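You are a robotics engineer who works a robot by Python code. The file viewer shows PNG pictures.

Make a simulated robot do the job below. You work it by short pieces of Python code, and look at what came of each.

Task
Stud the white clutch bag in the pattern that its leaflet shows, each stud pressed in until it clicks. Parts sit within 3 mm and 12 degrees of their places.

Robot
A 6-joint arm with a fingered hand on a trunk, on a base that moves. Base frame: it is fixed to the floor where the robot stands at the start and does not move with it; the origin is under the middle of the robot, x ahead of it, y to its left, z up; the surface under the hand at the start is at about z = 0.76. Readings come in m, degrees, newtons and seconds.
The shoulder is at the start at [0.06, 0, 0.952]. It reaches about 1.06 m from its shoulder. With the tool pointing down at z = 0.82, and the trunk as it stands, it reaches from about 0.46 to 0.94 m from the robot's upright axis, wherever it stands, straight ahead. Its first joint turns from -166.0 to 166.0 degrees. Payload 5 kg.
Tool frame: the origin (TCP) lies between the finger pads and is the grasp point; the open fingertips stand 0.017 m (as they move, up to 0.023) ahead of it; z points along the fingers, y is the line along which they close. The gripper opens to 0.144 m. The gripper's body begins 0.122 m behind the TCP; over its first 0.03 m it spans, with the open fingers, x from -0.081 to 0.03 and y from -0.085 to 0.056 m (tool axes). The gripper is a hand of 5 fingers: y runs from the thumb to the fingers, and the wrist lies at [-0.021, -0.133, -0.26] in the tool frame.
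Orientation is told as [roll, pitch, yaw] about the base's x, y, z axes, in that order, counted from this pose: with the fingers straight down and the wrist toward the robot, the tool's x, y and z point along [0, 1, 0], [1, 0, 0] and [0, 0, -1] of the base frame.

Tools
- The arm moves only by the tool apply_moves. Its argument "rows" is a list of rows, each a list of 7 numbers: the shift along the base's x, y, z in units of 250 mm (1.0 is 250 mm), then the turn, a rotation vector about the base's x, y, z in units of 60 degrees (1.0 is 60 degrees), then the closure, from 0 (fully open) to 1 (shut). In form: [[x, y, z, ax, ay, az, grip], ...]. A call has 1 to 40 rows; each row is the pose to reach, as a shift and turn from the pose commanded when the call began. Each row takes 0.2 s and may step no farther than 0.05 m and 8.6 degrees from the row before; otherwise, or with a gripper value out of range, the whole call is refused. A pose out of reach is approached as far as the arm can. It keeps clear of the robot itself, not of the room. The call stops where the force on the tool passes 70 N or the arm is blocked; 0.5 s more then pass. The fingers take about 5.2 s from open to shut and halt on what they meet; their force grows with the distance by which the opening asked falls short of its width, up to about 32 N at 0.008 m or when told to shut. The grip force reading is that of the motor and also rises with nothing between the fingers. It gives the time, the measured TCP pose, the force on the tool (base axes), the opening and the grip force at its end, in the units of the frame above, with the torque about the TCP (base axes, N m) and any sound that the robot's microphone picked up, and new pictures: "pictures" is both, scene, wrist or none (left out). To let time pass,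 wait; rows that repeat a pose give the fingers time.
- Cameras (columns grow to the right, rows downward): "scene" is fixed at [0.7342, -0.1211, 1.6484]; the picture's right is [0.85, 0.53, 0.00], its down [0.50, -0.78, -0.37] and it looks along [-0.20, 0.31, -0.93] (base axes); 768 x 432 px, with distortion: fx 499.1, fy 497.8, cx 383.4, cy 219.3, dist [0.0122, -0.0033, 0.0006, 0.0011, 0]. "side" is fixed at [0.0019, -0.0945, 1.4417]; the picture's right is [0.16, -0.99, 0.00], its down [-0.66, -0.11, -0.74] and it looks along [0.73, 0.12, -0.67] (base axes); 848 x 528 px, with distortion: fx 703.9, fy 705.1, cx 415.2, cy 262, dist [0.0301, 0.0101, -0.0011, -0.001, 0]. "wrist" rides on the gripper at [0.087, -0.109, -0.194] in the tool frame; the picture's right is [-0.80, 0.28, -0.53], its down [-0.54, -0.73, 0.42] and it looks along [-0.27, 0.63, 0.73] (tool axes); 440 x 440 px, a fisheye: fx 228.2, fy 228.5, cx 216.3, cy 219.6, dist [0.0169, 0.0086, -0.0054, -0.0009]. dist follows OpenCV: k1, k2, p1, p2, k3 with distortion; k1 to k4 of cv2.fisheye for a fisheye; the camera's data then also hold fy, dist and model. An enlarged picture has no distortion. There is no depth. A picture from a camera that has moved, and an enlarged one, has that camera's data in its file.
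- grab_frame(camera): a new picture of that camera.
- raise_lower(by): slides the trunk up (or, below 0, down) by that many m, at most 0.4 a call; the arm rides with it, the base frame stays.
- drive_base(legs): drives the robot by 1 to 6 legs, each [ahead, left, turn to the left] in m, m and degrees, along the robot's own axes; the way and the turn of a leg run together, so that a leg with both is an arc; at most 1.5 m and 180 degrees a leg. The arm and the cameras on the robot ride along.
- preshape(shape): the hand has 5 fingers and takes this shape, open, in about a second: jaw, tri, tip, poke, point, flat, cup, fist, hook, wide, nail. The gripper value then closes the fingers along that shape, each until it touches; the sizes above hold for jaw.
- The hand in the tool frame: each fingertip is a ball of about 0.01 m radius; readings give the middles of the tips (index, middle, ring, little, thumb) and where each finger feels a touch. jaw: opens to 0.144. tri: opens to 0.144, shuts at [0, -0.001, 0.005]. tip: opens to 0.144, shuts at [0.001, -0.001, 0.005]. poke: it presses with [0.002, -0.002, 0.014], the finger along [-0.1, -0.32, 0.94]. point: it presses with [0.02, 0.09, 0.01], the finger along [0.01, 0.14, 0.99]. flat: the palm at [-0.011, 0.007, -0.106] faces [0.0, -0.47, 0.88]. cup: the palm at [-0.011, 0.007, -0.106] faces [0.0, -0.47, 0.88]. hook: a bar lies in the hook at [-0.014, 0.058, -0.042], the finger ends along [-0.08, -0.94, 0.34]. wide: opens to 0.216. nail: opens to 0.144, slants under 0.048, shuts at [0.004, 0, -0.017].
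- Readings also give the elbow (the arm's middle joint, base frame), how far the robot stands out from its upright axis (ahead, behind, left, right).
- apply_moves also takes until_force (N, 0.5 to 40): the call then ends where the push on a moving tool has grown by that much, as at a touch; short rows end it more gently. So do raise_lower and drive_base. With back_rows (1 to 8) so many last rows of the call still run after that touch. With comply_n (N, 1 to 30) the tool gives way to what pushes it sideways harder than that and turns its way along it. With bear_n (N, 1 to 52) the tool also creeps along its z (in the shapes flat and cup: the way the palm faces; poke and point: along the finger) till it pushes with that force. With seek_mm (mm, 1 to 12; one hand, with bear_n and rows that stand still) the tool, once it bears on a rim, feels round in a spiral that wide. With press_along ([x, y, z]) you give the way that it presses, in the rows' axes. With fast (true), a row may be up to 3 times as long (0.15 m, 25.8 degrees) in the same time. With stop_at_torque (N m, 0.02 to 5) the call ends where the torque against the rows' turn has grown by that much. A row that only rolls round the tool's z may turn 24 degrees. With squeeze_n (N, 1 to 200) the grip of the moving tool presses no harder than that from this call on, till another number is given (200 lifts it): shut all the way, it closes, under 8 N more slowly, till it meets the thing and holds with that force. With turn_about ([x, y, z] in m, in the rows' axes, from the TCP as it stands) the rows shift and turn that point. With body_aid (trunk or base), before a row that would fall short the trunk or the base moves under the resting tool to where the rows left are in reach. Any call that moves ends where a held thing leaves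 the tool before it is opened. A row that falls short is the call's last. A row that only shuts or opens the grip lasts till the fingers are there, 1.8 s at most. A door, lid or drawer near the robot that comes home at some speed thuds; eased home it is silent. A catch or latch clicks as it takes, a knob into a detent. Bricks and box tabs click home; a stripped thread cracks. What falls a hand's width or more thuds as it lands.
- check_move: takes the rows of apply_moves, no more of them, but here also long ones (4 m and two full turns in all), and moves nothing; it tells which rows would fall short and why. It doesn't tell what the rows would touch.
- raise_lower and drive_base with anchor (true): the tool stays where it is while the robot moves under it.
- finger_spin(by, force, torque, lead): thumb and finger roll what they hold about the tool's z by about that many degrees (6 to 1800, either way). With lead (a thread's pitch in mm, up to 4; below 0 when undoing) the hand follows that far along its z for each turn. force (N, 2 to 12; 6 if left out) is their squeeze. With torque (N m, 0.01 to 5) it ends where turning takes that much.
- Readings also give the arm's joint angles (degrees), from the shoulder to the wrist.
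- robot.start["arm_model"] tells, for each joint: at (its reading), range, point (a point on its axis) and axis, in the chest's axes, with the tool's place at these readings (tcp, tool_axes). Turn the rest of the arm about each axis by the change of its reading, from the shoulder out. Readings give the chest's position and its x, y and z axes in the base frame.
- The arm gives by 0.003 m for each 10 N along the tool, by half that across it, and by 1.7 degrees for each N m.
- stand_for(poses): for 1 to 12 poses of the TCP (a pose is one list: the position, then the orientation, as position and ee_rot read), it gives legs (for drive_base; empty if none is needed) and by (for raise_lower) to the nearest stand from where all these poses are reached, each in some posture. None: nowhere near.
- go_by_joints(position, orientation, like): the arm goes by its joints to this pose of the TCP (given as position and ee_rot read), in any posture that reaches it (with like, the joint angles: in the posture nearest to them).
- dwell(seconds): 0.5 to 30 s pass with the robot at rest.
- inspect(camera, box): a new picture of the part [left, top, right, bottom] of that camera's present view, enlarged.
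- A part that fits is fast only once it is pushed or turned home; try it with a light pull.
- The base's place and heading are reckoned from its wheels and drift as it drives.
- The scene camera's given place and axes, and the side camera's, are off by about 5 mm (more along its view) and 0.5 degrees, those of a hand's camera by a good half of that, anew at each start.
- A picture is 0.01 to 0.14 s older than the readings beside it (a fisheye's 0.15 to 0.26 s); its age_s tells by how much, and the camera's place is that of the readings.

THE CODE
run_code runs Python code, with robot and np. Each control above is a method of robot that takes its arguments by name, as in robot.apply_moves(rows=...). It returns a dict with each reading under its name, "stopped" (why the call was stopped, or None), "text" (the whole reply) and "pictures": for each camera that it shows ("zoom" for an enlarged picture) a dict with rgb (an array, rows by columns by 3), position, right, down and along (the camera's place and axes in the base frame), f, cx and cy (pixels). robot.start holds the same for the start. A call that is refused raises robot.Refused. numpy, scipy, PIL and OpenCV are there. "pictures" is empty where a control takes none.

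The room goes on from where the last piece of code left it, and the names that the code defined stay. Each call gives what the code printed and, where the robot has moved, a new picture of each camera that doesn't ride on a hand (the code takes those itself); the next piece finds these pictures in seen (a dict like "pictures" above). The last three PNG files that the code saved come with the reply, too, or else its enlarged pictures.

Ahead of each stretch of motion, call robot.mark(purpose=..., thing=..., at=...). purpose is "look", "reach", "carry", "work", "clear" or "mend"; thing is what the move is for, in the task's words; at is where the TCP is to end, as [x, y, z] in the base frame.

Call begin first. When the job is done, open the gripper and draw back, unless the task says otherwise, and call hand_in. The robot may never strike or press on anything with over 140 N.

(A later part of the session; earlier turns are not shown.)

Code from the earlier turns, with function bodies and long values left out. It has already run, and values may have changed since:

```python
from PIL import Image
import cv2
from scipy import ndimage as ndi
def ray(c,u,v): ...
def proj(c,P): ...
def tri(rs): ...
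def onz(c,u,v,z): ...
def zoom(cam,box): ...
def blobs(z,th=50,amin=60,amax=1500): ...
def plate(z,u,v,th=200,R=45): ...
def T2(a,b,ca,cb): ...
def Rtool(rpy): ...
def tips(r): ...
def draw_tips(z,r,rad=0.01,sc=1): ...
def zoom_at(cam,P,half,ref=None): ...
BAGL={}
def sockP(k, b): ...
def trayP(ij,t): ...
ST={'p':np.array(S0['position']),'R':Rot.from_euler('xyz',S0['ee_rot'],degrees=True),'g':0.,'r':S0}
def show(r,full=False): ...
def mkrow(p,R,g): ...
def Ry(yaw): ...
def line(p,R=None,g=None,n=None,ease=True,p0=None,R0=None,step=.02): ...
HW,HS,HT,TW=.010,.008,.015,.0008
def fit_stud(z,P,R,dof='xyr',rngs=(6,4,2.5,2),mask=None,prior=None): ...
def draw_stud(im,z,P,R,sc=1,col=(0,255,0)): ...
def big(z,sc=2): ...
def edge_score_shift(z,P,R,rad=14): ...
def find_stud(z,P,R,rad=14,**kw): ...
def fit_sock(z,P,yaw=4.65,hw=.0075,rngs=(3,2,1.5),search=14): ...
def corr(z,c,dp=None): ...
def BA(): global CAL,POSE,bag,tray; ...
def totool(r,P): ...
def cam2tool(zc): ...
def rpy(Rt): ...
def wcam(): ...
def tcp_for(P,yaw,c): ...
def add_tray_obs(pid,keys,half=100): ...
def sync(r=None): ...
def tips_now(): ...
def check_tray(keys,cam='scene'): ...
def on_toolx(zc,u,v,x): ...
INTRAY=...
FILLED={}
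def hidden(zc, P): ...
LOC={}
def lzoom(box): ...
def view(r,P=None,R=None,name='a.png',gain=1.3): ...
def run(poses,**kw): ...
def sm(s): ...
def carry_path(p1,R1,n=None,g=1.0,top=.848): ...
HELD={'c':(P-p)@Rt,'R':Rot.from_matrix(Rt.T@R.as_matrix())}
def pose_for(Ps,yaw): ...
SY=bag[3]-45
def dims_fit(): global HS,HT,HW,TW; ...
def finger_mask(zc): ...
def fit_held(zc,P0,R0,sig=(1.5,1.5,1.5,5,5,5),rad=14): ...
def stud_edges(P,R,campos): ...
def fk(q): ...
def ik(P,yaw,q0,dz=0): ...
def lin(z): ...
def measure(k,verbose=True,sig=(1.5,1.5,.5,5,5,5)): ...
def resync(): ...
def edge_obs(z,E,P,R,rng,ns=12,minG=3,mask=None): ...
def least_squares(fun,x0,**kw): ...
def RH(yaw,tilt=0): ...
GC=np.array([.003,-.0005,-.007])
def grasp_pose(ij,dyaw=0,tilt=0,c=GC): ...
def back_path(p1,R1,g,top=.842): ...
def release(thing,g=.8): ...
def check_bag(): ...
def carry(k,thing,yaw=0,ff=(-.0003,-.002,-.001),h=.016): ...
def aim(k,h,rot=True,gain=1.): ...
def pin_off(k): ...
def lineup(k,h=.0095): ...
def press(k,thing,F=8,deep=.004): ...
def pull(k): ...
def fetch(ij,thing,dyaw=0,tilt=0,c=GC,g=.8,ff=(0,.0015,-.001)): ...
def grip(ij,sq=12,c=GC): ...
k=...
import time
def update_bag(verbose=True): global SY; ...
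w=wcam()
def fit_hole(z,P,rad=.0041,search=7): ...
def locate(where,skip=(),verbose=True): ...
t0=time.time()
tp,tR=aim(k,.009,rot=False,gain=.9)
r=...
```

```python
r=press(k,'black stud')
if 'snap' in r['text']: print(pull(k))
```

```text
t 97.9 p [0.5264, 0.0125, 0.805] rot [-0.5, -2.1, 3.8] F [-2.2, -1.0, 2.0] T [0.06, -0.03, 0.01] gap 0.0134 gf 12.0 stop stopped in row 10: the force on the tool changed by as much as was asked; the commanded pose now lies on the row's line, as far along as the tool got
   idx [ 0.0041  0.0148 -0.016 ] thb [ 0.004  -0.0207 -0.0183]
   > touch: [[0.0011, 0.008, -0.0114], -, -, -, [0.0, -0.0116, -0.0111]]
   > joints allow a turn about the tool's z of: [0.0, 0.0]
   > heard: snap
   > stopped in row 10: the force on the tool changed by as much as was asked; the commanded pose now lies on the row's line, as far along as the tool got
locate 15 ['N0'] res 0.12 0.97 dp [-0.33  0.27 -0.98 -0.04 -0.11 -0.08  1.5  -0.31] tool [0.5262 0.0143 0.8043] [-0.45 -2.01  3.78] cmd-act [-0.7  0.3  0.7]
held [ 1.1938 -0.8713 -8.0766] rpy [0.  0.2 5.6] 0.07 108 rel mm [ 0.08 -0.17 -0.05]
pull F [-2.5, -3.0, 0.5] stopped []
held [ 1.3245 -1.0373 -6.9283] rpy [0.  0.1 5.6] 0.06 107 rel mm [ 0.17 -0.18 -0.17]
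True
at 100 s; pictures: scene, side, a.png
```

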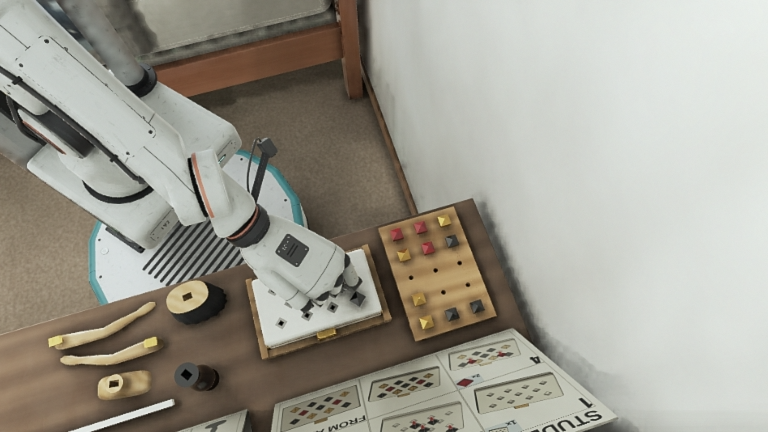

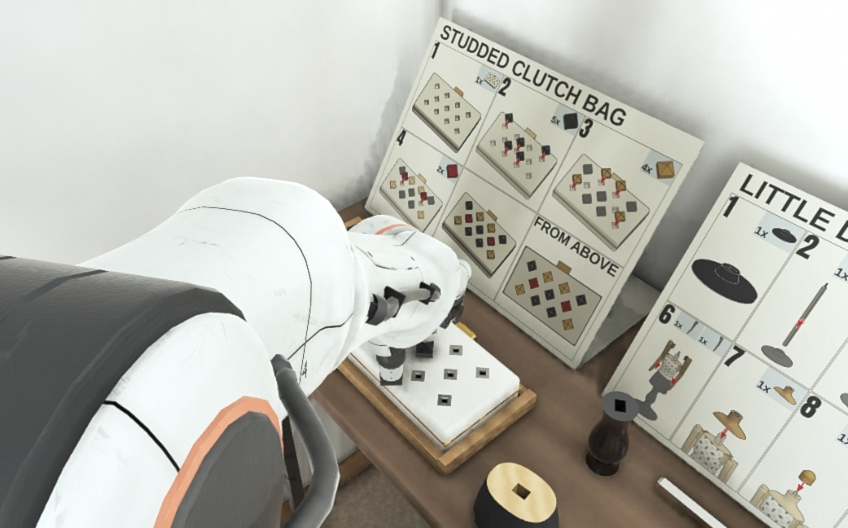

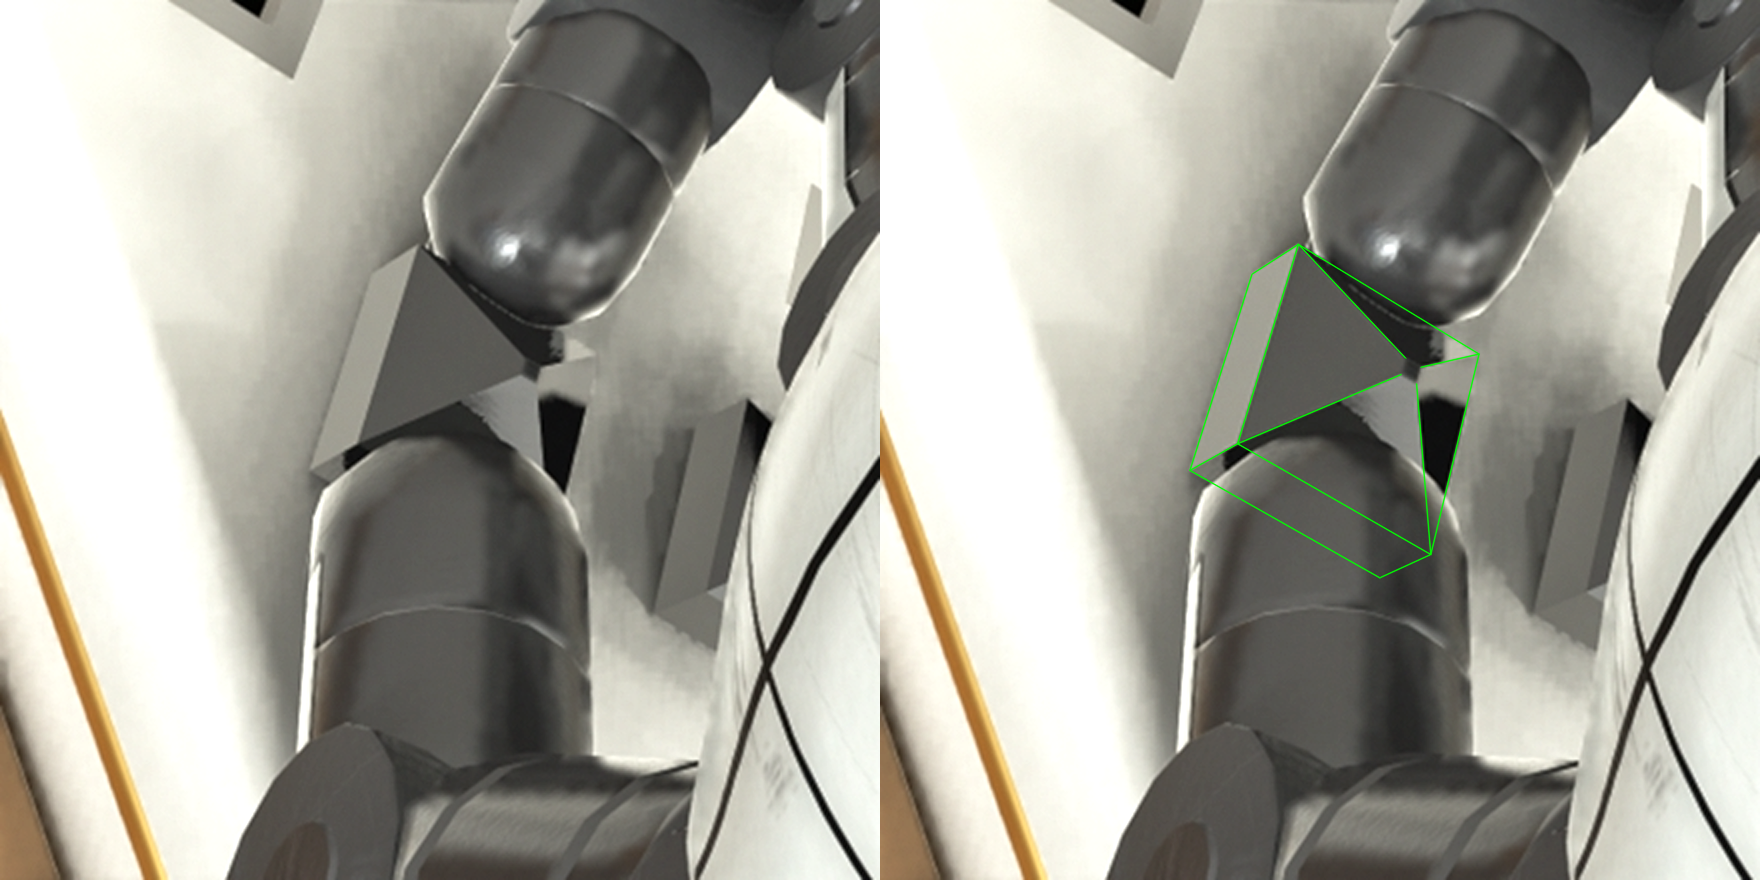

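```python
r=release('black stud');FILLED[k]='black'
ij=(2,1);c=fetch(ij,'black stud',10,-4,g=.81,ff=(.0008,.001,-.0005));update_bag()
if c is not None and not ST['r']['stopped']: print(grip(ij))
else: view(ST['r'],trayP(ij,tray),Ry(tray[3]))
```

```text
locate 9 [] res 0.13 1.03 dp [-0.08 -1.6  -1.11 -0.05 -0.07 -0.06  0.    0.  ] tool [0.6833 0.1959 0.7845] [-0.05  3.97 59.11] cmd-act [-1.3  2.1  0. ]
t 107.4 p [0.6819, 0.1972, 0.7699] rot [-0.1, 4.0, 59.6] F [0.4, 0.6, 2.4] T [0.05, 0.0, -0.01] gap 0.0274 gf 0.0 stop None
   idx [ 0.0042  0.0248 -0.0162] thb [ 0.0031 -0.0251 -0.0166]
   > touch: [[0.0092, 0.019, -0.0057], -, -, -, -]
   > joints allow a turn about the tool's z of: [30.0, -70.0]
locate 9 [] res 0.11 0.98 dp [-0.42 -1.06 -0.13 -0.03 -0.07  0.05  0.    0.  ] tool [0.6815 0.1967 0.7701] [-0.03  4.02 59.6 ] cmd-act [-0.3  0.3 -1. ]
stud in tool [ 3.3751 -0.3315 -5.9837]
bag 19 shift [ 0.98  0.15 -0.03] res mm 0.01 0.05 [ 0.5336 -0.0198  0.8123 49.462 ]
t 109.2 p [0.6822, 0.1963, 0.7693] rot [-0.1, 4.1, 59.6] F [-0.9, -0.3, 2.8] T [-0.03, 0.0, 0.02] gap 0.0141 gf 8.8 stop None
   idx [ 0.0045  0.0164 -0.0165] thb [ 0.0031 -0.0203 -0.0175]
   > mean force: [-0.26, 0.2, 1.71]
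   > touch: [[0.0027, 0.0088, -0.0118], -, -, -, [0.0003, -0.0121, -0.01]]
   > joints allow a turn about the tool's z of: [30.0, -70.0]
locate 9 [] res 0.16 1.27 dp [-1.68 -1.69 -0.99  0.02 -0.05 -0.1   0.    0.  ] tool [0.6814 0.1972 0.7688] [ 0.03  4.11 59.59] cmd-act [-0.2 -0.2  0.4]
gripped [ 3.2304 -0.007  -7.4497] rpy [-0.  -0.6 56. ] 0.06 88 rel [0.3 0.8 0.1]
True
at 109 s; pictures: scene, side, a.png
```

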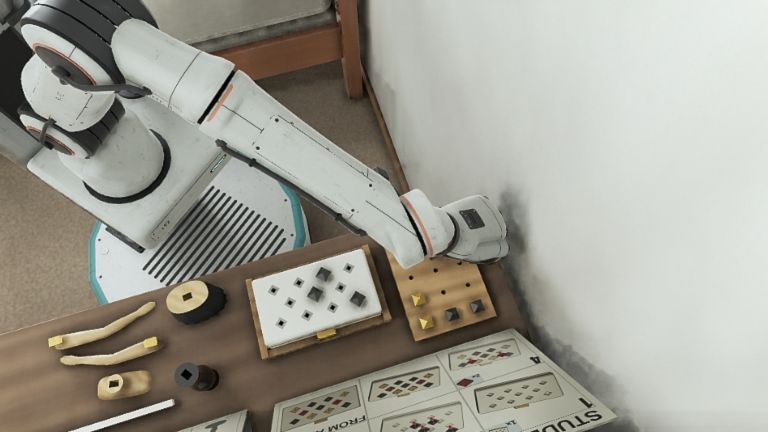

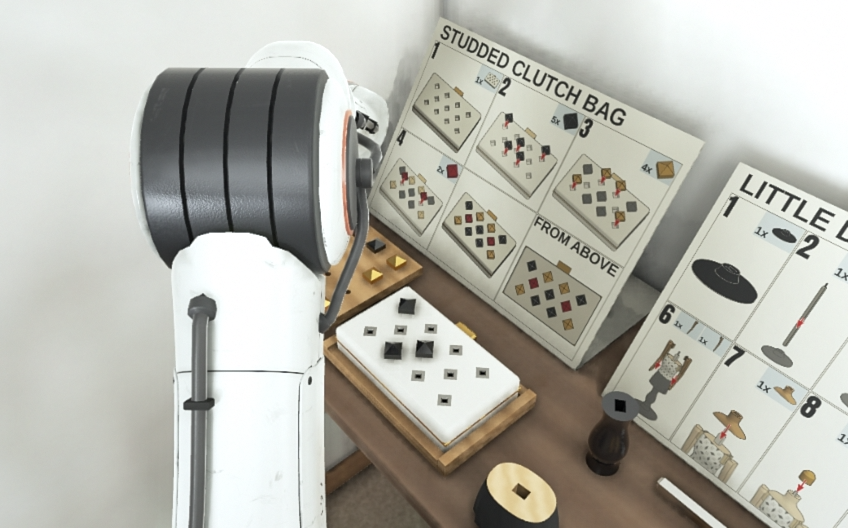

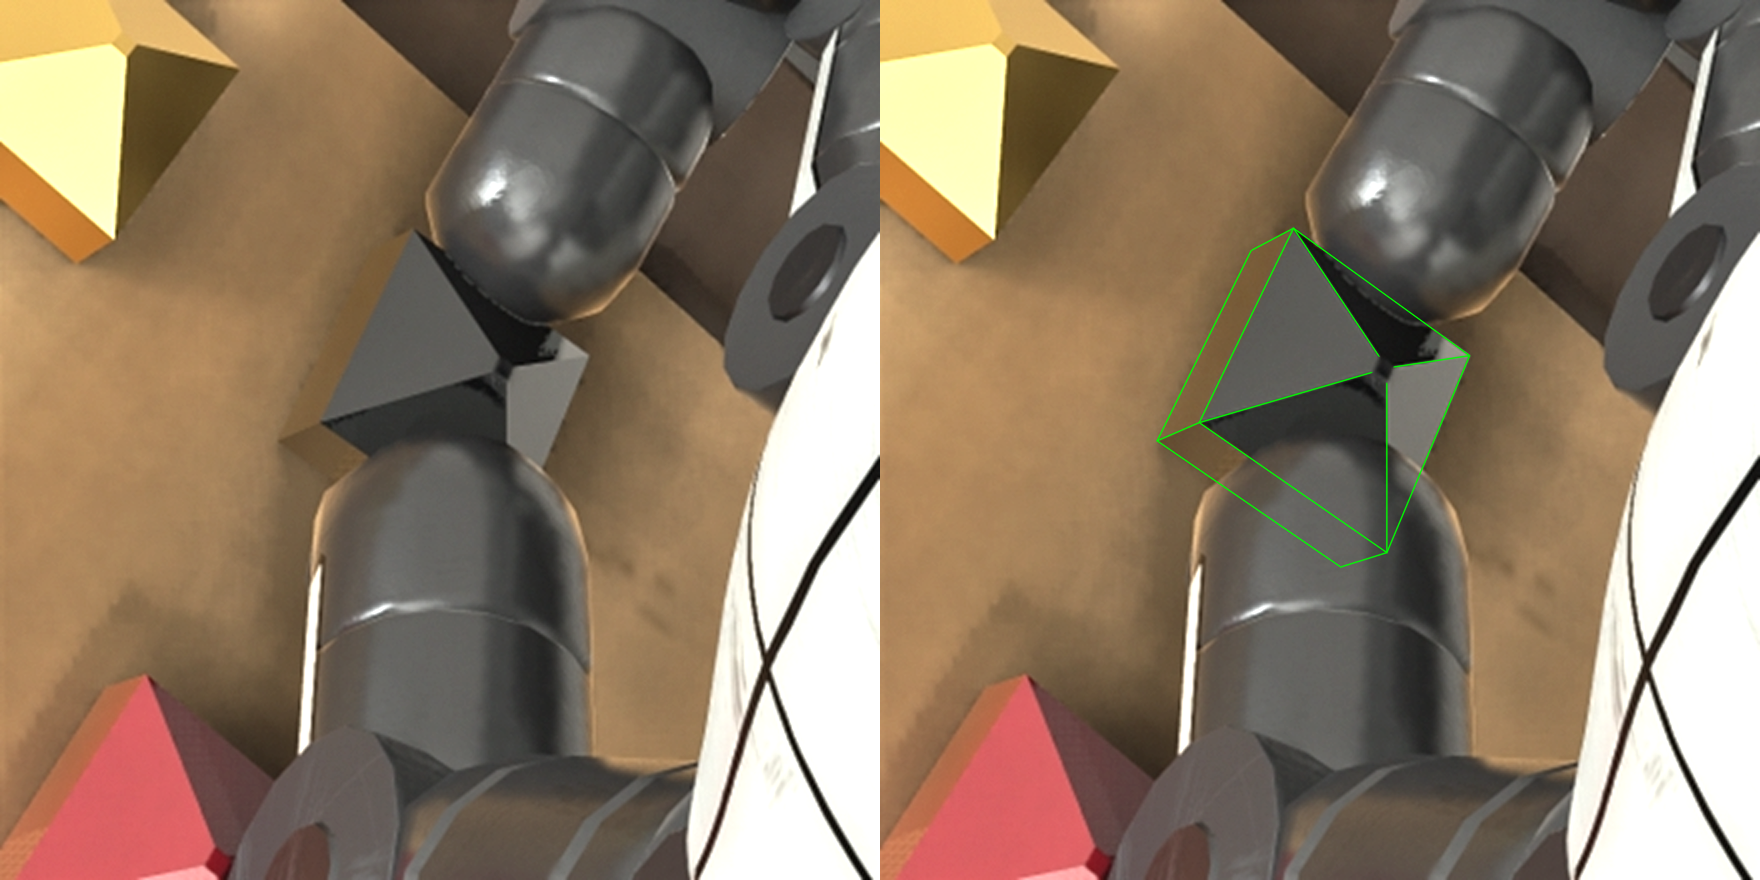

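```python
def carry(k,thing,yaw=0,ff=(0,-.001,-.001),h=.015):
    tp,tR=pose_for(sockP(k,bag)+[0,0,h],SY+yaw);HELD['yaw']=SY+yaw
    robot.mark(purpose='carry',thing=thing,at=list(tp-[0,0,h]))
    tp=tp+ff
    pa=carry_path(tp+[0,0,.019],tR,top=.852)+[(tp+[0,0,.006],tR,1.),(tp,tR,1.)]
    t=robot.check_move(rows=[mkrow(*q) for q in pa])['text'];assert t.startswith('every row'),t
    r=run(pa);show(r)
    P,R=measure(k,sig=(1.5,1.5,1,6,6,8));view(r,P,R);resync();return r
def good(r): return HELD['e']<.2 and HELD['n']>70 and not r['stopped'] and len(LOC['O'])>=5
del INTRAY[ij];k='N2';r=carry(k,'black stud',90);print(r['joint angles'])
if good(r): r=lineup(k)
```

```text
t 113.5 p [0.4993, -0.0178, 0.82] rot [0.3, 4.5, 98.1] F [-0.1, 0.2, 0.0] T [0.0, -0.01, -0.03] gap 0.0123 gf 12.1 stop None
   idx [ 0.004   0.0144 -0.0163] thb [ 0.0031 -0.0198 -0.0172]
   > touch: [[0.0007, 0.0074, -0.0103], -, -, -, [-0.0011, -0.012, -0.008]]
   > joints allow a turn about the tool's z of: [80.0, -20.0]
locate 1 ['F3'] res 0.03 0.04 dp [ 1.57 -2.27  0.21 -0.02 -0.02 -0.01 -0.12  0.13] tool [ 0.5017 -0.0191  0.8198] [ 0.44  4.37 98.14] cmd-act [-1.1  0.3 -0.9]
held [ 3.1745 -0.1207 -6.7276] rpy [-0.6 -1.2 94.8] 0.06 112 rel mm [ 1.24 -1.51 14.22]
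[14.9, 15.1, 0.0, 108.4, 5.6, 87.1, -151.9]
at 114 s; pictures: scene, side, a.png
```

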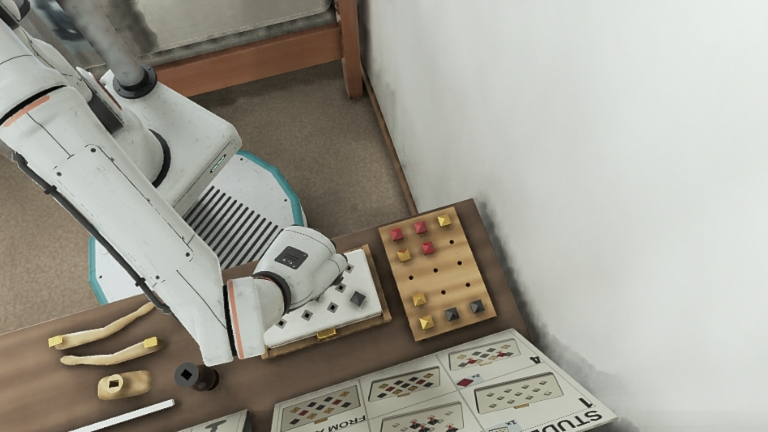

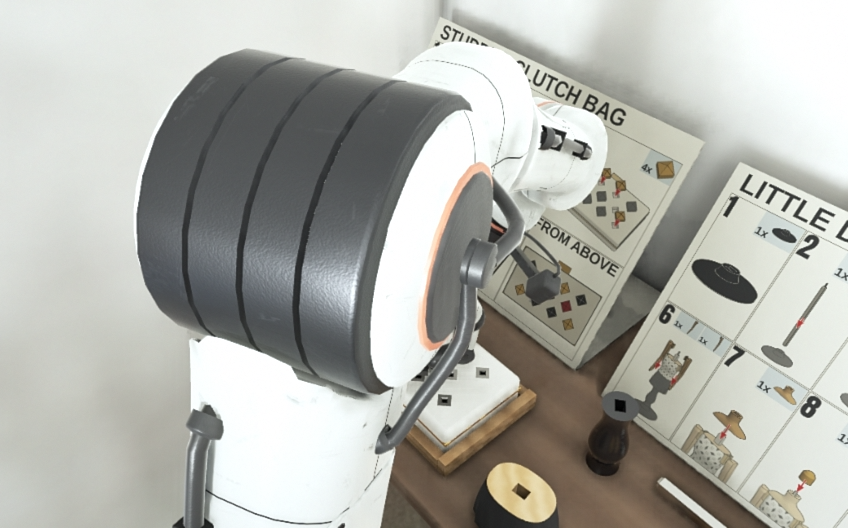

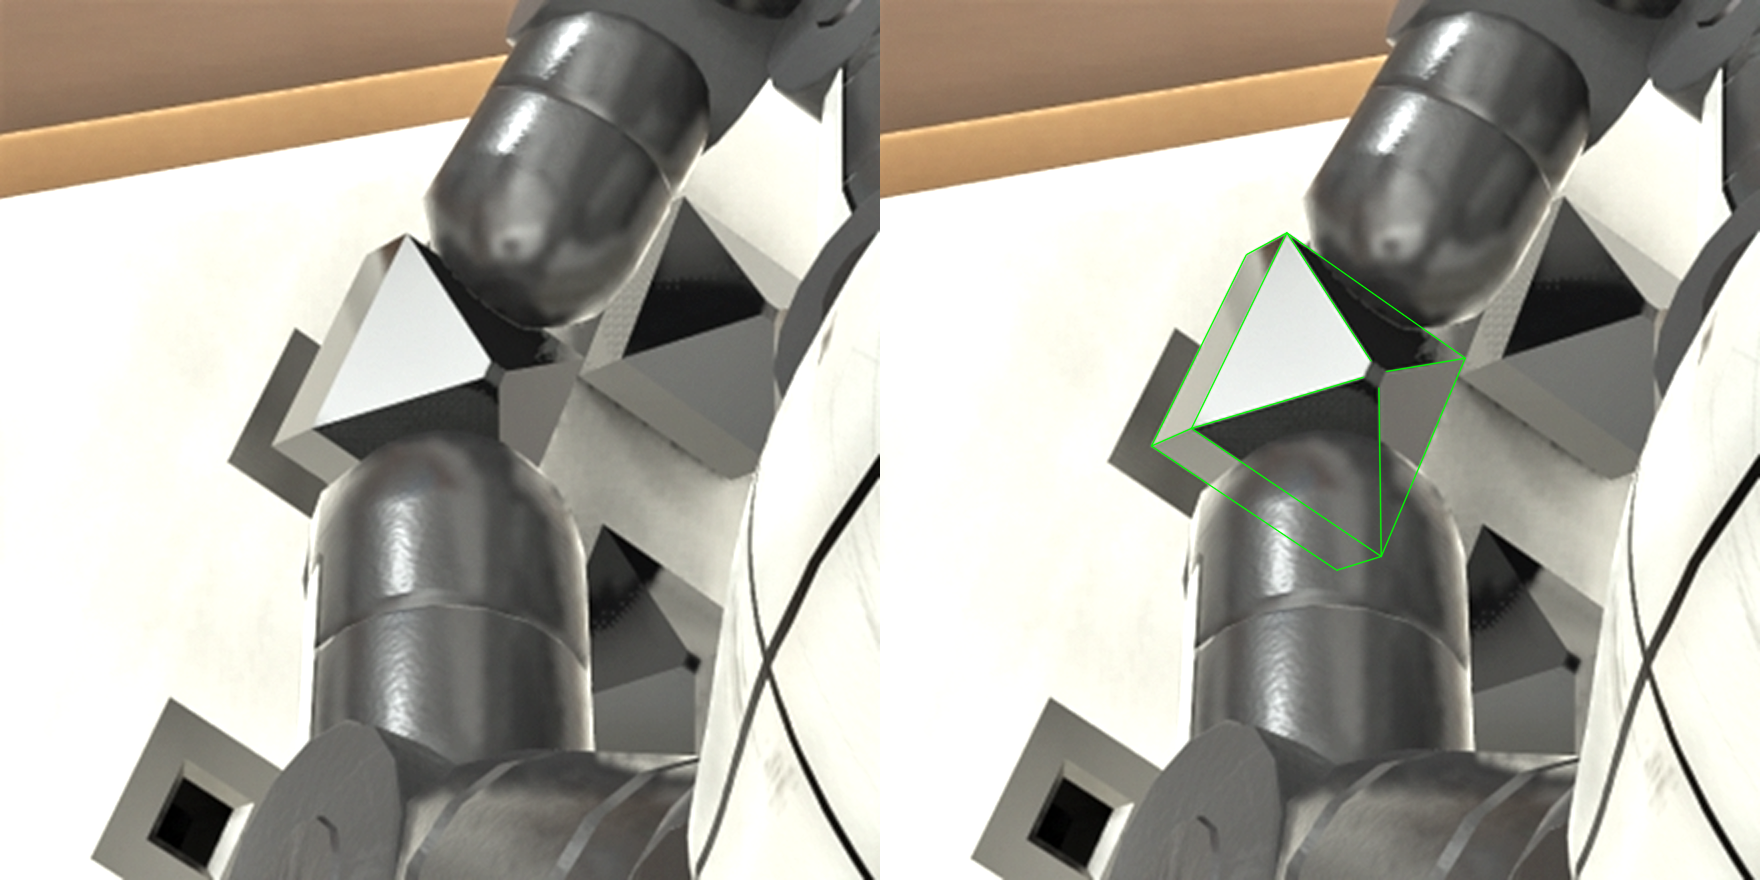

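```python
zm=lzoom([170,160,350,350]);print(zm['f'],zm['cx'],zm['cy'])
im=big(zm)
for i in range(0,880,100):
    cv2.line(im,(i,0),(i,879),(0,160,255),1);cv2.line(im,(0,i),(879,i),(0,160,255),1)
Image.fromarray(im).save('a.png');Image.fromarray(big(wcam())).save('b.png')
```

```text
427.3 108.9 128.2
at 114 s; pictures: a.png, b.png
```

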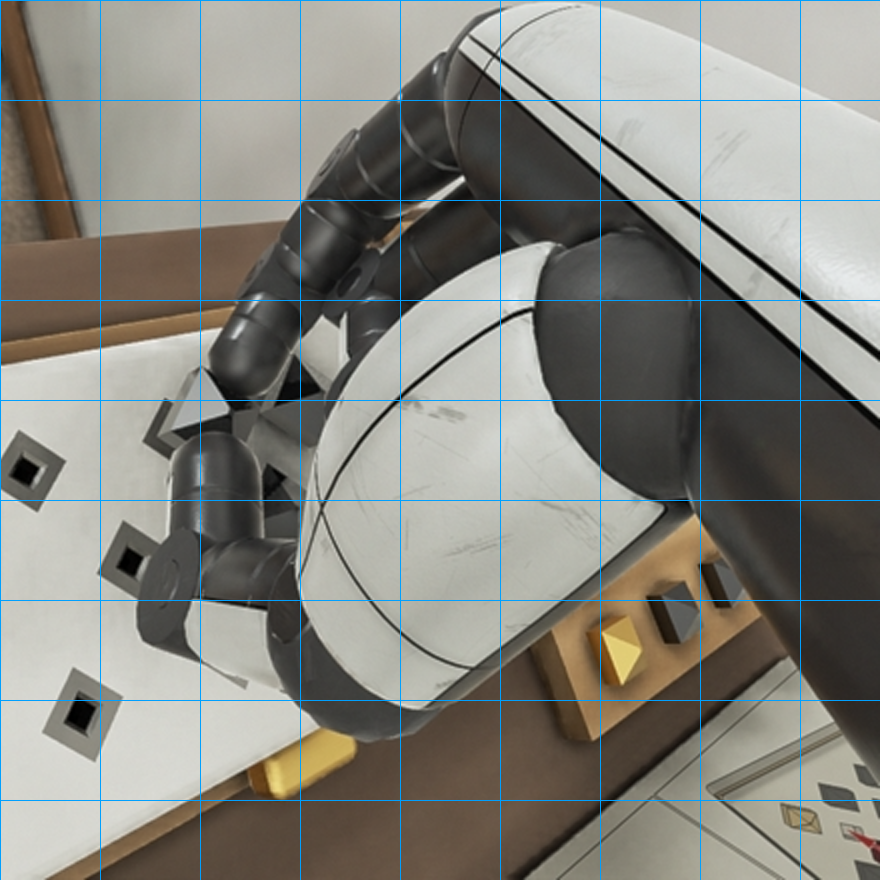

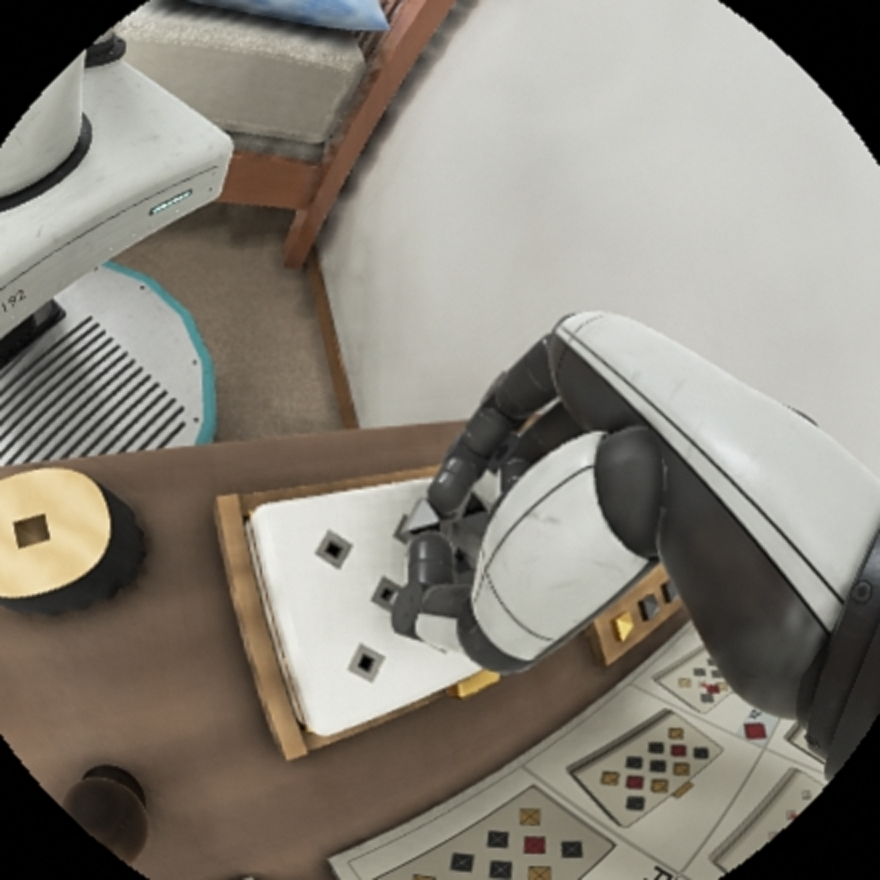

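```python
HANDPOLY=(np.array([[520,-10],[455,20],[415,65],[330,135],[275,225],[240,285],[215,325],[203,360],[186,368],[152,445],[166,458],[161,535],[138,560],[131,620],[138,648],[190,670],[280,695],[330,738],[385,748],[430,735],[700,515],[880,790],[1400,1500],[2500,1500],[2500,500],[880,110],[620,-5]])/2-[108.9,128.2])/427.3
HOLEPOLY=(np.array([[268,402],[292,368],[305,338],[325,322],[337,328],[335,370],[321,400],[308,470],[296,535],[268,535],[266,470],[255,450]])/2-[108.9,128.2])/427.3
def hand_mask(z):
    m=np.zeros((440,440),np.uint8)
    cv2.fillPoly(m,[(HANDPOLY*z['f']+[z['cx'],z['cy']]).astype(np.int32)],1);cv2.fillPoly(m,[(HOLEPOLY*z['f']+[z['cx'],z['cy']]).astype(np.int32)],0)
    return m>0
PLW=.0075;SPOSE={}
def plateE(): 
    sq=np.c_[np.array([[1,1],[-1,1],[-1,-1],[1,-1.]])*PLW,np.zeros(4)];return [(sq[i],sq[(i+1)%4]) for i in range(4)]
def store_studs():
    zc=lin(corr(zoom('scene',[240,250,400,360]),CAL['scene']))
    for kk in FILLED:
        if kk in SPOSE: continue
        P,R,e,n=find_stud(zc,sockP(kk,bag),Ry(SY),rad=5)
        if e<.15 and n>80: SPOSE[kk]=(P-sockP(kk,bag),R.as_euler('xyz',degrees=True)[2]-SY)
locate_pts=locate
def locate(where,skip=(),verbose=True):
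    if where=='tray': return locate_pts(where,skip,verbose)
    try: locate_pts(where,skip,False);dp=LOC['dp'].copy()
    except Exception: dp=np.zeros(6)
    wc=corr(wcam(),CAL['wrist'],dp)
    F=[]
    for kk in BAGL:
        o,dy=SPOSE.get(kk,(0,0)) if kk in FILLED else (0,0)
        F.append((kk,'stud' if kk in FILLED else 'sock',sockP(kk,bag)+o,Ry(SY+dy)))
    F+=[(ij,'stud',trayP(ij,tray),Ry(tray[3])) for ij in INTRAY]
    def fuv(P):
        d=P-wc['position'];x,y,z=d@wc['right'],d@wc['down'],d@wc['along'];r=np.hypot(x,y);th=np.arctan2(r,z);return np.array([216.3+228.2*th*x/r,219.6+228.2*th*y/r]),th,np.array([x/z,y/z])
    def vis(P):
        for o in([.008,.008,0],[-.008,.008,0],[.008,-.008,0],[-.008,-.008,0],[0,0,.012]):
            q=tuple(fuv(P+o)[2].astype(float))
            if cv2.pointPolygonTest(HANDPOLY.astype(np.float32),q,False)<0 or cv2.pointPolygonTest(HOLEPOLY.astype(np.float32),q,False)>0:return True
        return False
    fs=[f for f in F if fuv(f[2])[1]<.9 and vis(f[2])];groups=[]
    while fs and len(groups)<4:
        U=np.array([fuv(f[2])[0] for f in fs]);cands=[(a+b)/2 for a in U for b in U]
        c=cands[int(np.argmax([(np.abs(U-c).max(1)<50).sum() for c in cands]))];m=np.abs(U-c).max(1)<50
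        lo,hi=U[m].min(0),U[m].max(0);c=(lo+hi)/2;half=max(40,(hi-lo).max()/2+22)
        z=lin(zoom('wrist',np.clip([c[0]-half,c[1]-half,c[0]+half,c[1]+half],0,440)))
        groups.append((z,[f for f,a in zip(fs,m) if a],hand_mask(z)));fs=[f for f,a in zip(fs,m) if not a]
    x=np.r_[dp,0,0,0]
    bc=np.array(bag[:3])
    for mm in(2,1.2,.7,.5):
        D=[]
        for z,fl,mask in groups:
            zc=corr(z,CAL['wrist'],x[:6])
            for kk,kind,P,R in fl:
                isb=isinstance(kk,str);Pm=P+([x[6]/1000,x[7]/1000,0] if isb else 0);sc_=zc['f']/((P-zc['position'])@zc['along'])/1000
                if isb:Pm=bc+Ry(x[8]).apply(Pm-bc)
                L,Q,N,W=edge_obs(zc,stud_edges(Pm,R,zc['position']) if kind=='stud' else plateE(),Pm,R,max(1.5,mm*sc_),ns=6,mask=mask)
                if len(L)>=4: D.append((z,isb,P+R.apply(L),Q,N,W/sc_*(1 if kind=='sock' else .7),kk))
        def res(x):
            out=[];cs={id(g[0]):corr(g[0],CAL['wrist'],x[:6]) for g in groups};Rb=Ry(x[8]).as_matrix()
            for z,isb,X,Q,N,W,kk in D:
                if isb: X=bc+(X+[x[6]/1000,x[7]/1000,0]-bc)@Rb.T
                out.append(W*((proj(cs[id(z)],X)-Q)*N).sum(1))
            e=np.concatenate(out);c_=mm/4
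            return np.r_[np.sign(e)*np.sqrt(np.log1p((e/c_)**2))*c_/.25,x/[2,2,2,.12,.12,.12,.7,.7,.3]]
        f=least_squares(res,x);x=f.x
    zc=corr(groups[0][0],CAL['wrist'],x[:6]);Rb=Ry(-x[8])
    zc.update(position=bc+Rb.apply(zc['position']-bc)-[x[6]/1000,x[7]/1000,0],right=Rb.apply(zc['right']),down=Rb.apply(zc['down']),along=Rb.apply(zc['along']))
    p,Rt=cam2tool(zc);e=abs(f.fun[:-9])*.25
    if verbose: print('locate',len(D),[d[6] for d in D if d[1]],'res mm',np.round(np.percentile(e,[50,90]),2),'x',np.round(x,2),'tool',p,np.round(rpy(Rt),2),'cmd-act',np.round((ST['p']-p)*1000,1))
    LOC.update(zc=zc,O=D,dp=x[:6],p=p,Rt=Rt,e=np.median(e));return p,Rt
update_bag();store_studs();print(SPOSE)
for PLW in(.0074,.0076,.0075):
    P,R=measure(k,sig=(1.5,1.5,1,5,5,5))
resync()
```

```text
bag 7 shift [ 0.01 -0.01  0.  ] res mm 0.02 0.03 [ 0.5336 -0.0198  0.8123 49.4622]
{'F0': (array([-0.,  0.,  0.]), np.float64(-2.220755387443026))}
locate 9 ['N1', 'N2', 'F3', 'N3', 'M1', 'M2'] res mm [0.07 0.16] x [-0.09 -2.97  4.15 -0.08  0.26  0.06 -1.57 -0.35 -0.02] tool [ 0.5003 -0.0195  0.8233] [ 0.73  4.39 98.25] cmd-act [ 1.3  0.4 -3.5]
held [ 3.1605 -0.1011 -6.6931] rpy [-0.3 -1.2 94.9] 0.07 112 rel mm [-0.04 -1.85 17.68]
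locate 9 ['N1', 'N2', 'F3', 'N3', 'M1', 'M2'] res mm [0.08 0.16] x [-0.2  -3.02  4.48 -0.1   0.26  0.05 -1.52 -0.32 -0.02] tool [ 0.5002 -0.0196  0.8236] [ 0.73  4.41 98.25] cmd-act [ 1.5  0.5 -3.8]
held [ 3.1581 -0.0977 -6.6894] rpy [-0.3 -1.2 94.9] 0.07 112 rel mm [-0.21 -1.99 17.97]
locate 9 ['N1', 'N2', 'F3', 'N3', 'M1', 'M2'] res mm [0.04 0.16] x [-0.18 -3.08  4.43 -0.09  0.26  0.06 -1.56 -0.36 -0.  ] tool [ 0.5002 -0.0196  0.8236] [ 0.73  4.4  98.23] cmd-act [ 1.4  0.5 -3.8]
held [ 3.1574 -0.0982 -6.6874] rpy [-0.3 -1.2 94.9] 0.07 112 rel mm [-0.15 -1.98 17.94]
at 114 s; pictures: 310_zoom.png, 311_zoom.png, 312_zoom.png
```

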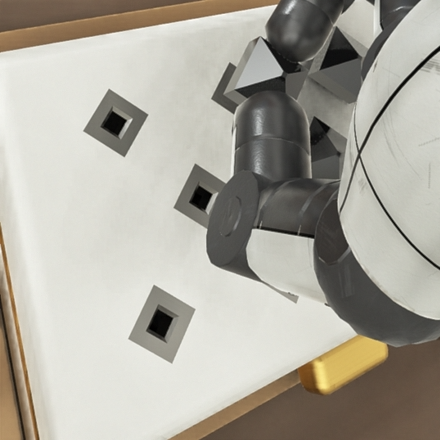

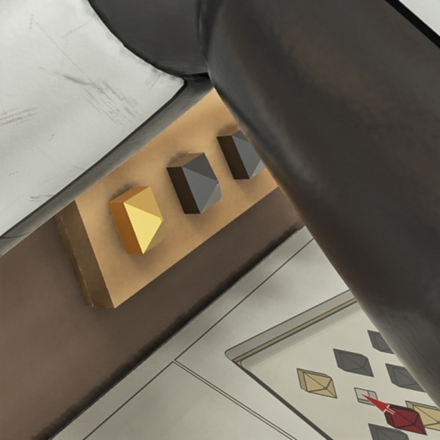

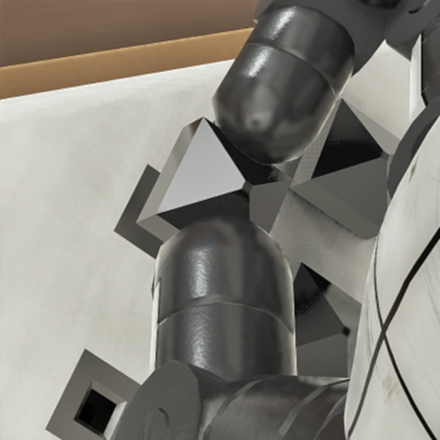

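```python
robot.dwell(seconds=.5)
P,R=measure(k,sig=(1.5,1.5,1,5,5,5));resync()
```

```text
locate 9 ['N1', 'N2', 'F3', 'N3', 'M1', 'M2'] res mm [0.02 0.07] x [-0.33 -1.32  0.16  0.02 -0.06 -0.03  0.21  0.12 -0.06] tool [ 0.5001 -0.0196  0.8195] [ 0.34  4.39 98.11] cmd-act [ 0.1 -0.   4.1]
held [ 3.1945 -0.1405 -6.7506] rpy [-0.6 -1.2 94.8] 0.06 112 rel mm [-0.33 -2.02 13.9 ]
at 114 s; pictures: scene, side, 317_zoom.png, 318_zoom.png, 319_zoom.png
```

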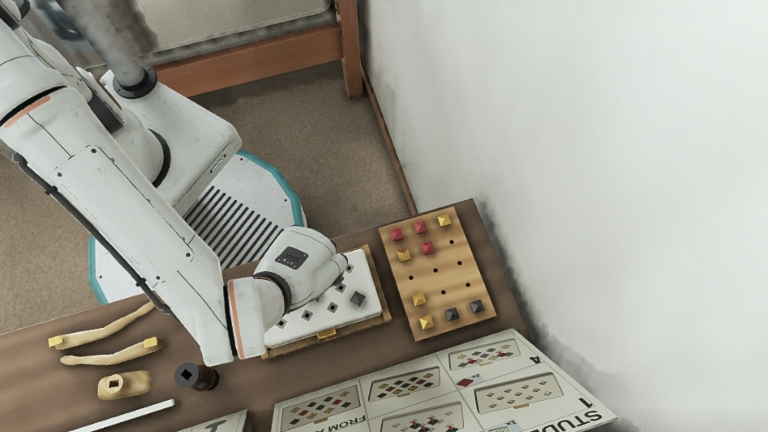

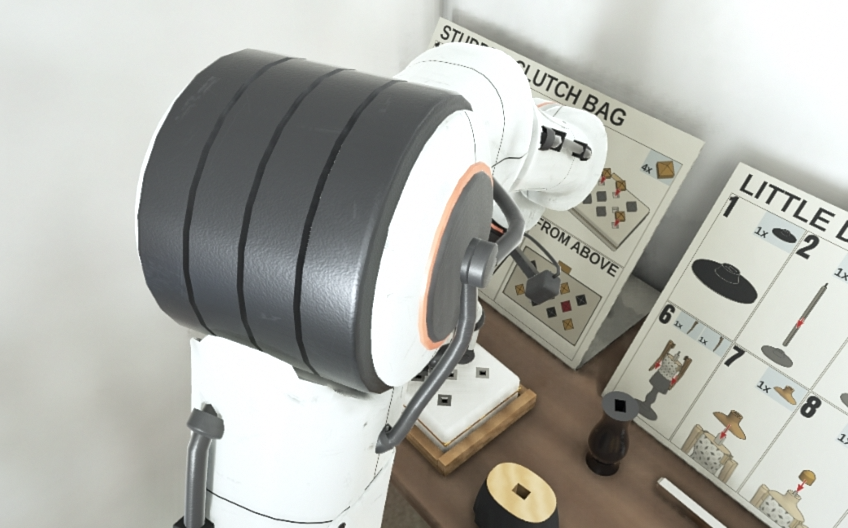

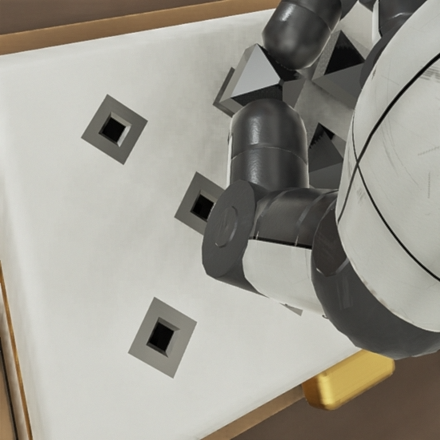

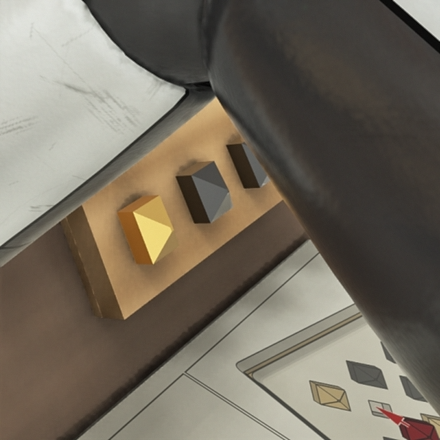

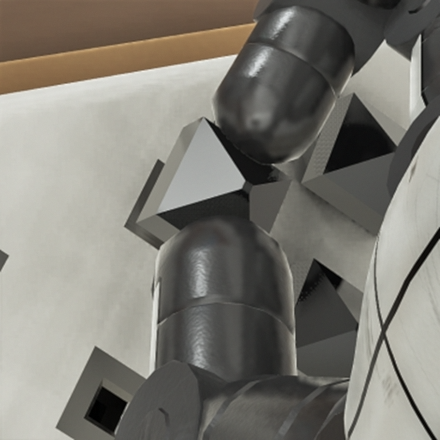

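```python
def press(k,thing,F=8,deep=.004,step=.0013):
    ang=np.degrees((HELD['Rw']*Ry(HELD['yaw']).inv()).magnitude())
    h=.009;tp,tR=aim(k,h,rot=ang>1.2)
    robot.mark(purpose='work',thing=thing,at=list(tp-[0,0,h]))
    pa=line(tp,tR,n=3,ease=False)+line(tp-[0,0,h+deep],tR,p0=tp,R0=tR,n=int(np.ceil((h+deep)/step)),ease=False)
    r=run(pa,until_force=F);show(r)
    P,R=measure(k,sig=(1.5,1.5,1.5,6,6,6));view(r,P,R);resync()
    return r
def carry(k,thing,yaw=0,ff=(0,0,0),h=.015):
    tp,tR=pose_for(sockP(k,bag)+[0,0,h],SY+yaw);HELD['yaw']=SY+yaw
    robot.mark(purpose='carry',thing=thing,at=list(tp-[0,0,h]))
    tp=tp+ff
    pa=carry_path(tp+[0,0,.019],tR,top=.852)+[(tp+[0,0,dz],tR,1.) for dz in(.008,.002,.0003,0)]
    t=robot.check_move(rows=[mkrow(*q) for q in pa])['text'];assert t.startswith('every row'),t
    r=run(pa);show(r)
    P,R=measure(k,sig=(1.5,1.5,1,6,6,8));view(r,P,R);resync();return r
def fetch(ij,thing,dyaw=0,tilt=0,c=GC,g=.8,ff=(0,.0005,0)):
    gp,gR=grasp_pose(ij,dyaw,tilt,c)
    robot.mark(purpose='reach',thing=thing,at=list(gp))
    q=gp+[0,0,.014]+ff
    r=run(back_path(q+[0,0,.008],gR,g)+[(q+[0,0,dz],gR,g) for dz in(.002,.0003,0)])
    if r['stopped']: show(r);return None
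    p,Rt=locate('tray',skip=[ij]);resync()
    r=run([(gp+[0,0,h],gR,g) for h in(.011,.007,.004,.002,.0006,0)],until_force=3);show(r)
    p,Rt=locate('tray',skip=[ij]);resync();c_=(trayP(ij,tray)-p)@Rt;print('stud in tool',c_*1000)
    update_bag();store_studs()
    return c_
r=press(k,'black stud')
if 'snap' in r['text']: print(pull(k))
```

```text
t 117.2 p [0.4996, -0.0168, 0.8065] rot [0.5, 5.6, 97.6] F [-1.4, 0.8, 1.4] T [0.01, 0.04, -0.01] gap 0.0124 gf 12.1 stop stopped in row 13: the force on the tool changed by as much as was asked; the commanded pose now lies on the row's line, as far along as the tool got
   idx [ 0.004   0.0144 -0.0163] thb [ 0.0031 -0.0198 -0.0172]
   > touch: [[0.0013, 0.0076, -0.0097], -, -, -, [-0.0014, -0.0115, -0.008]]
   > joints allow a turn about the tool's z of: [80.0, -20.0]
   > heard: snap
   > stopped in row 13: the force on the tool changed by as much as was asked; the commanded pose now lies on the row's line, as far along as the tool got
locate 7 ['N1', 'F3', 'N3', 'M1', 'M2'] res mm [0.03 0.08] x [ 1.3  -1.42 -0.22 -0.   -0.04 -0.04  0.03  0.01 -0.06] tool [ 0.5006 -0.0178  0.8059] [ 0.72  5.41 97.83] cmd-act [-0.2  0.1  0.6]
held [ 3.3546 -0.1151 -6.7618] rpy [ 0.3 -0.1 94.2] 0.08 109 rel mm [-0.02 -0.11  0.35]
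pull F [-0.4, -1.9, -4.0] ran out []
held [ 3.175   0.1175 -6.4103] rpy [ 0.1 -0.1 94.3] 0.08 111 rel mm [-0.   -0.07  0.38]
True
at 118 s; pictures: scene, side, a.png
```

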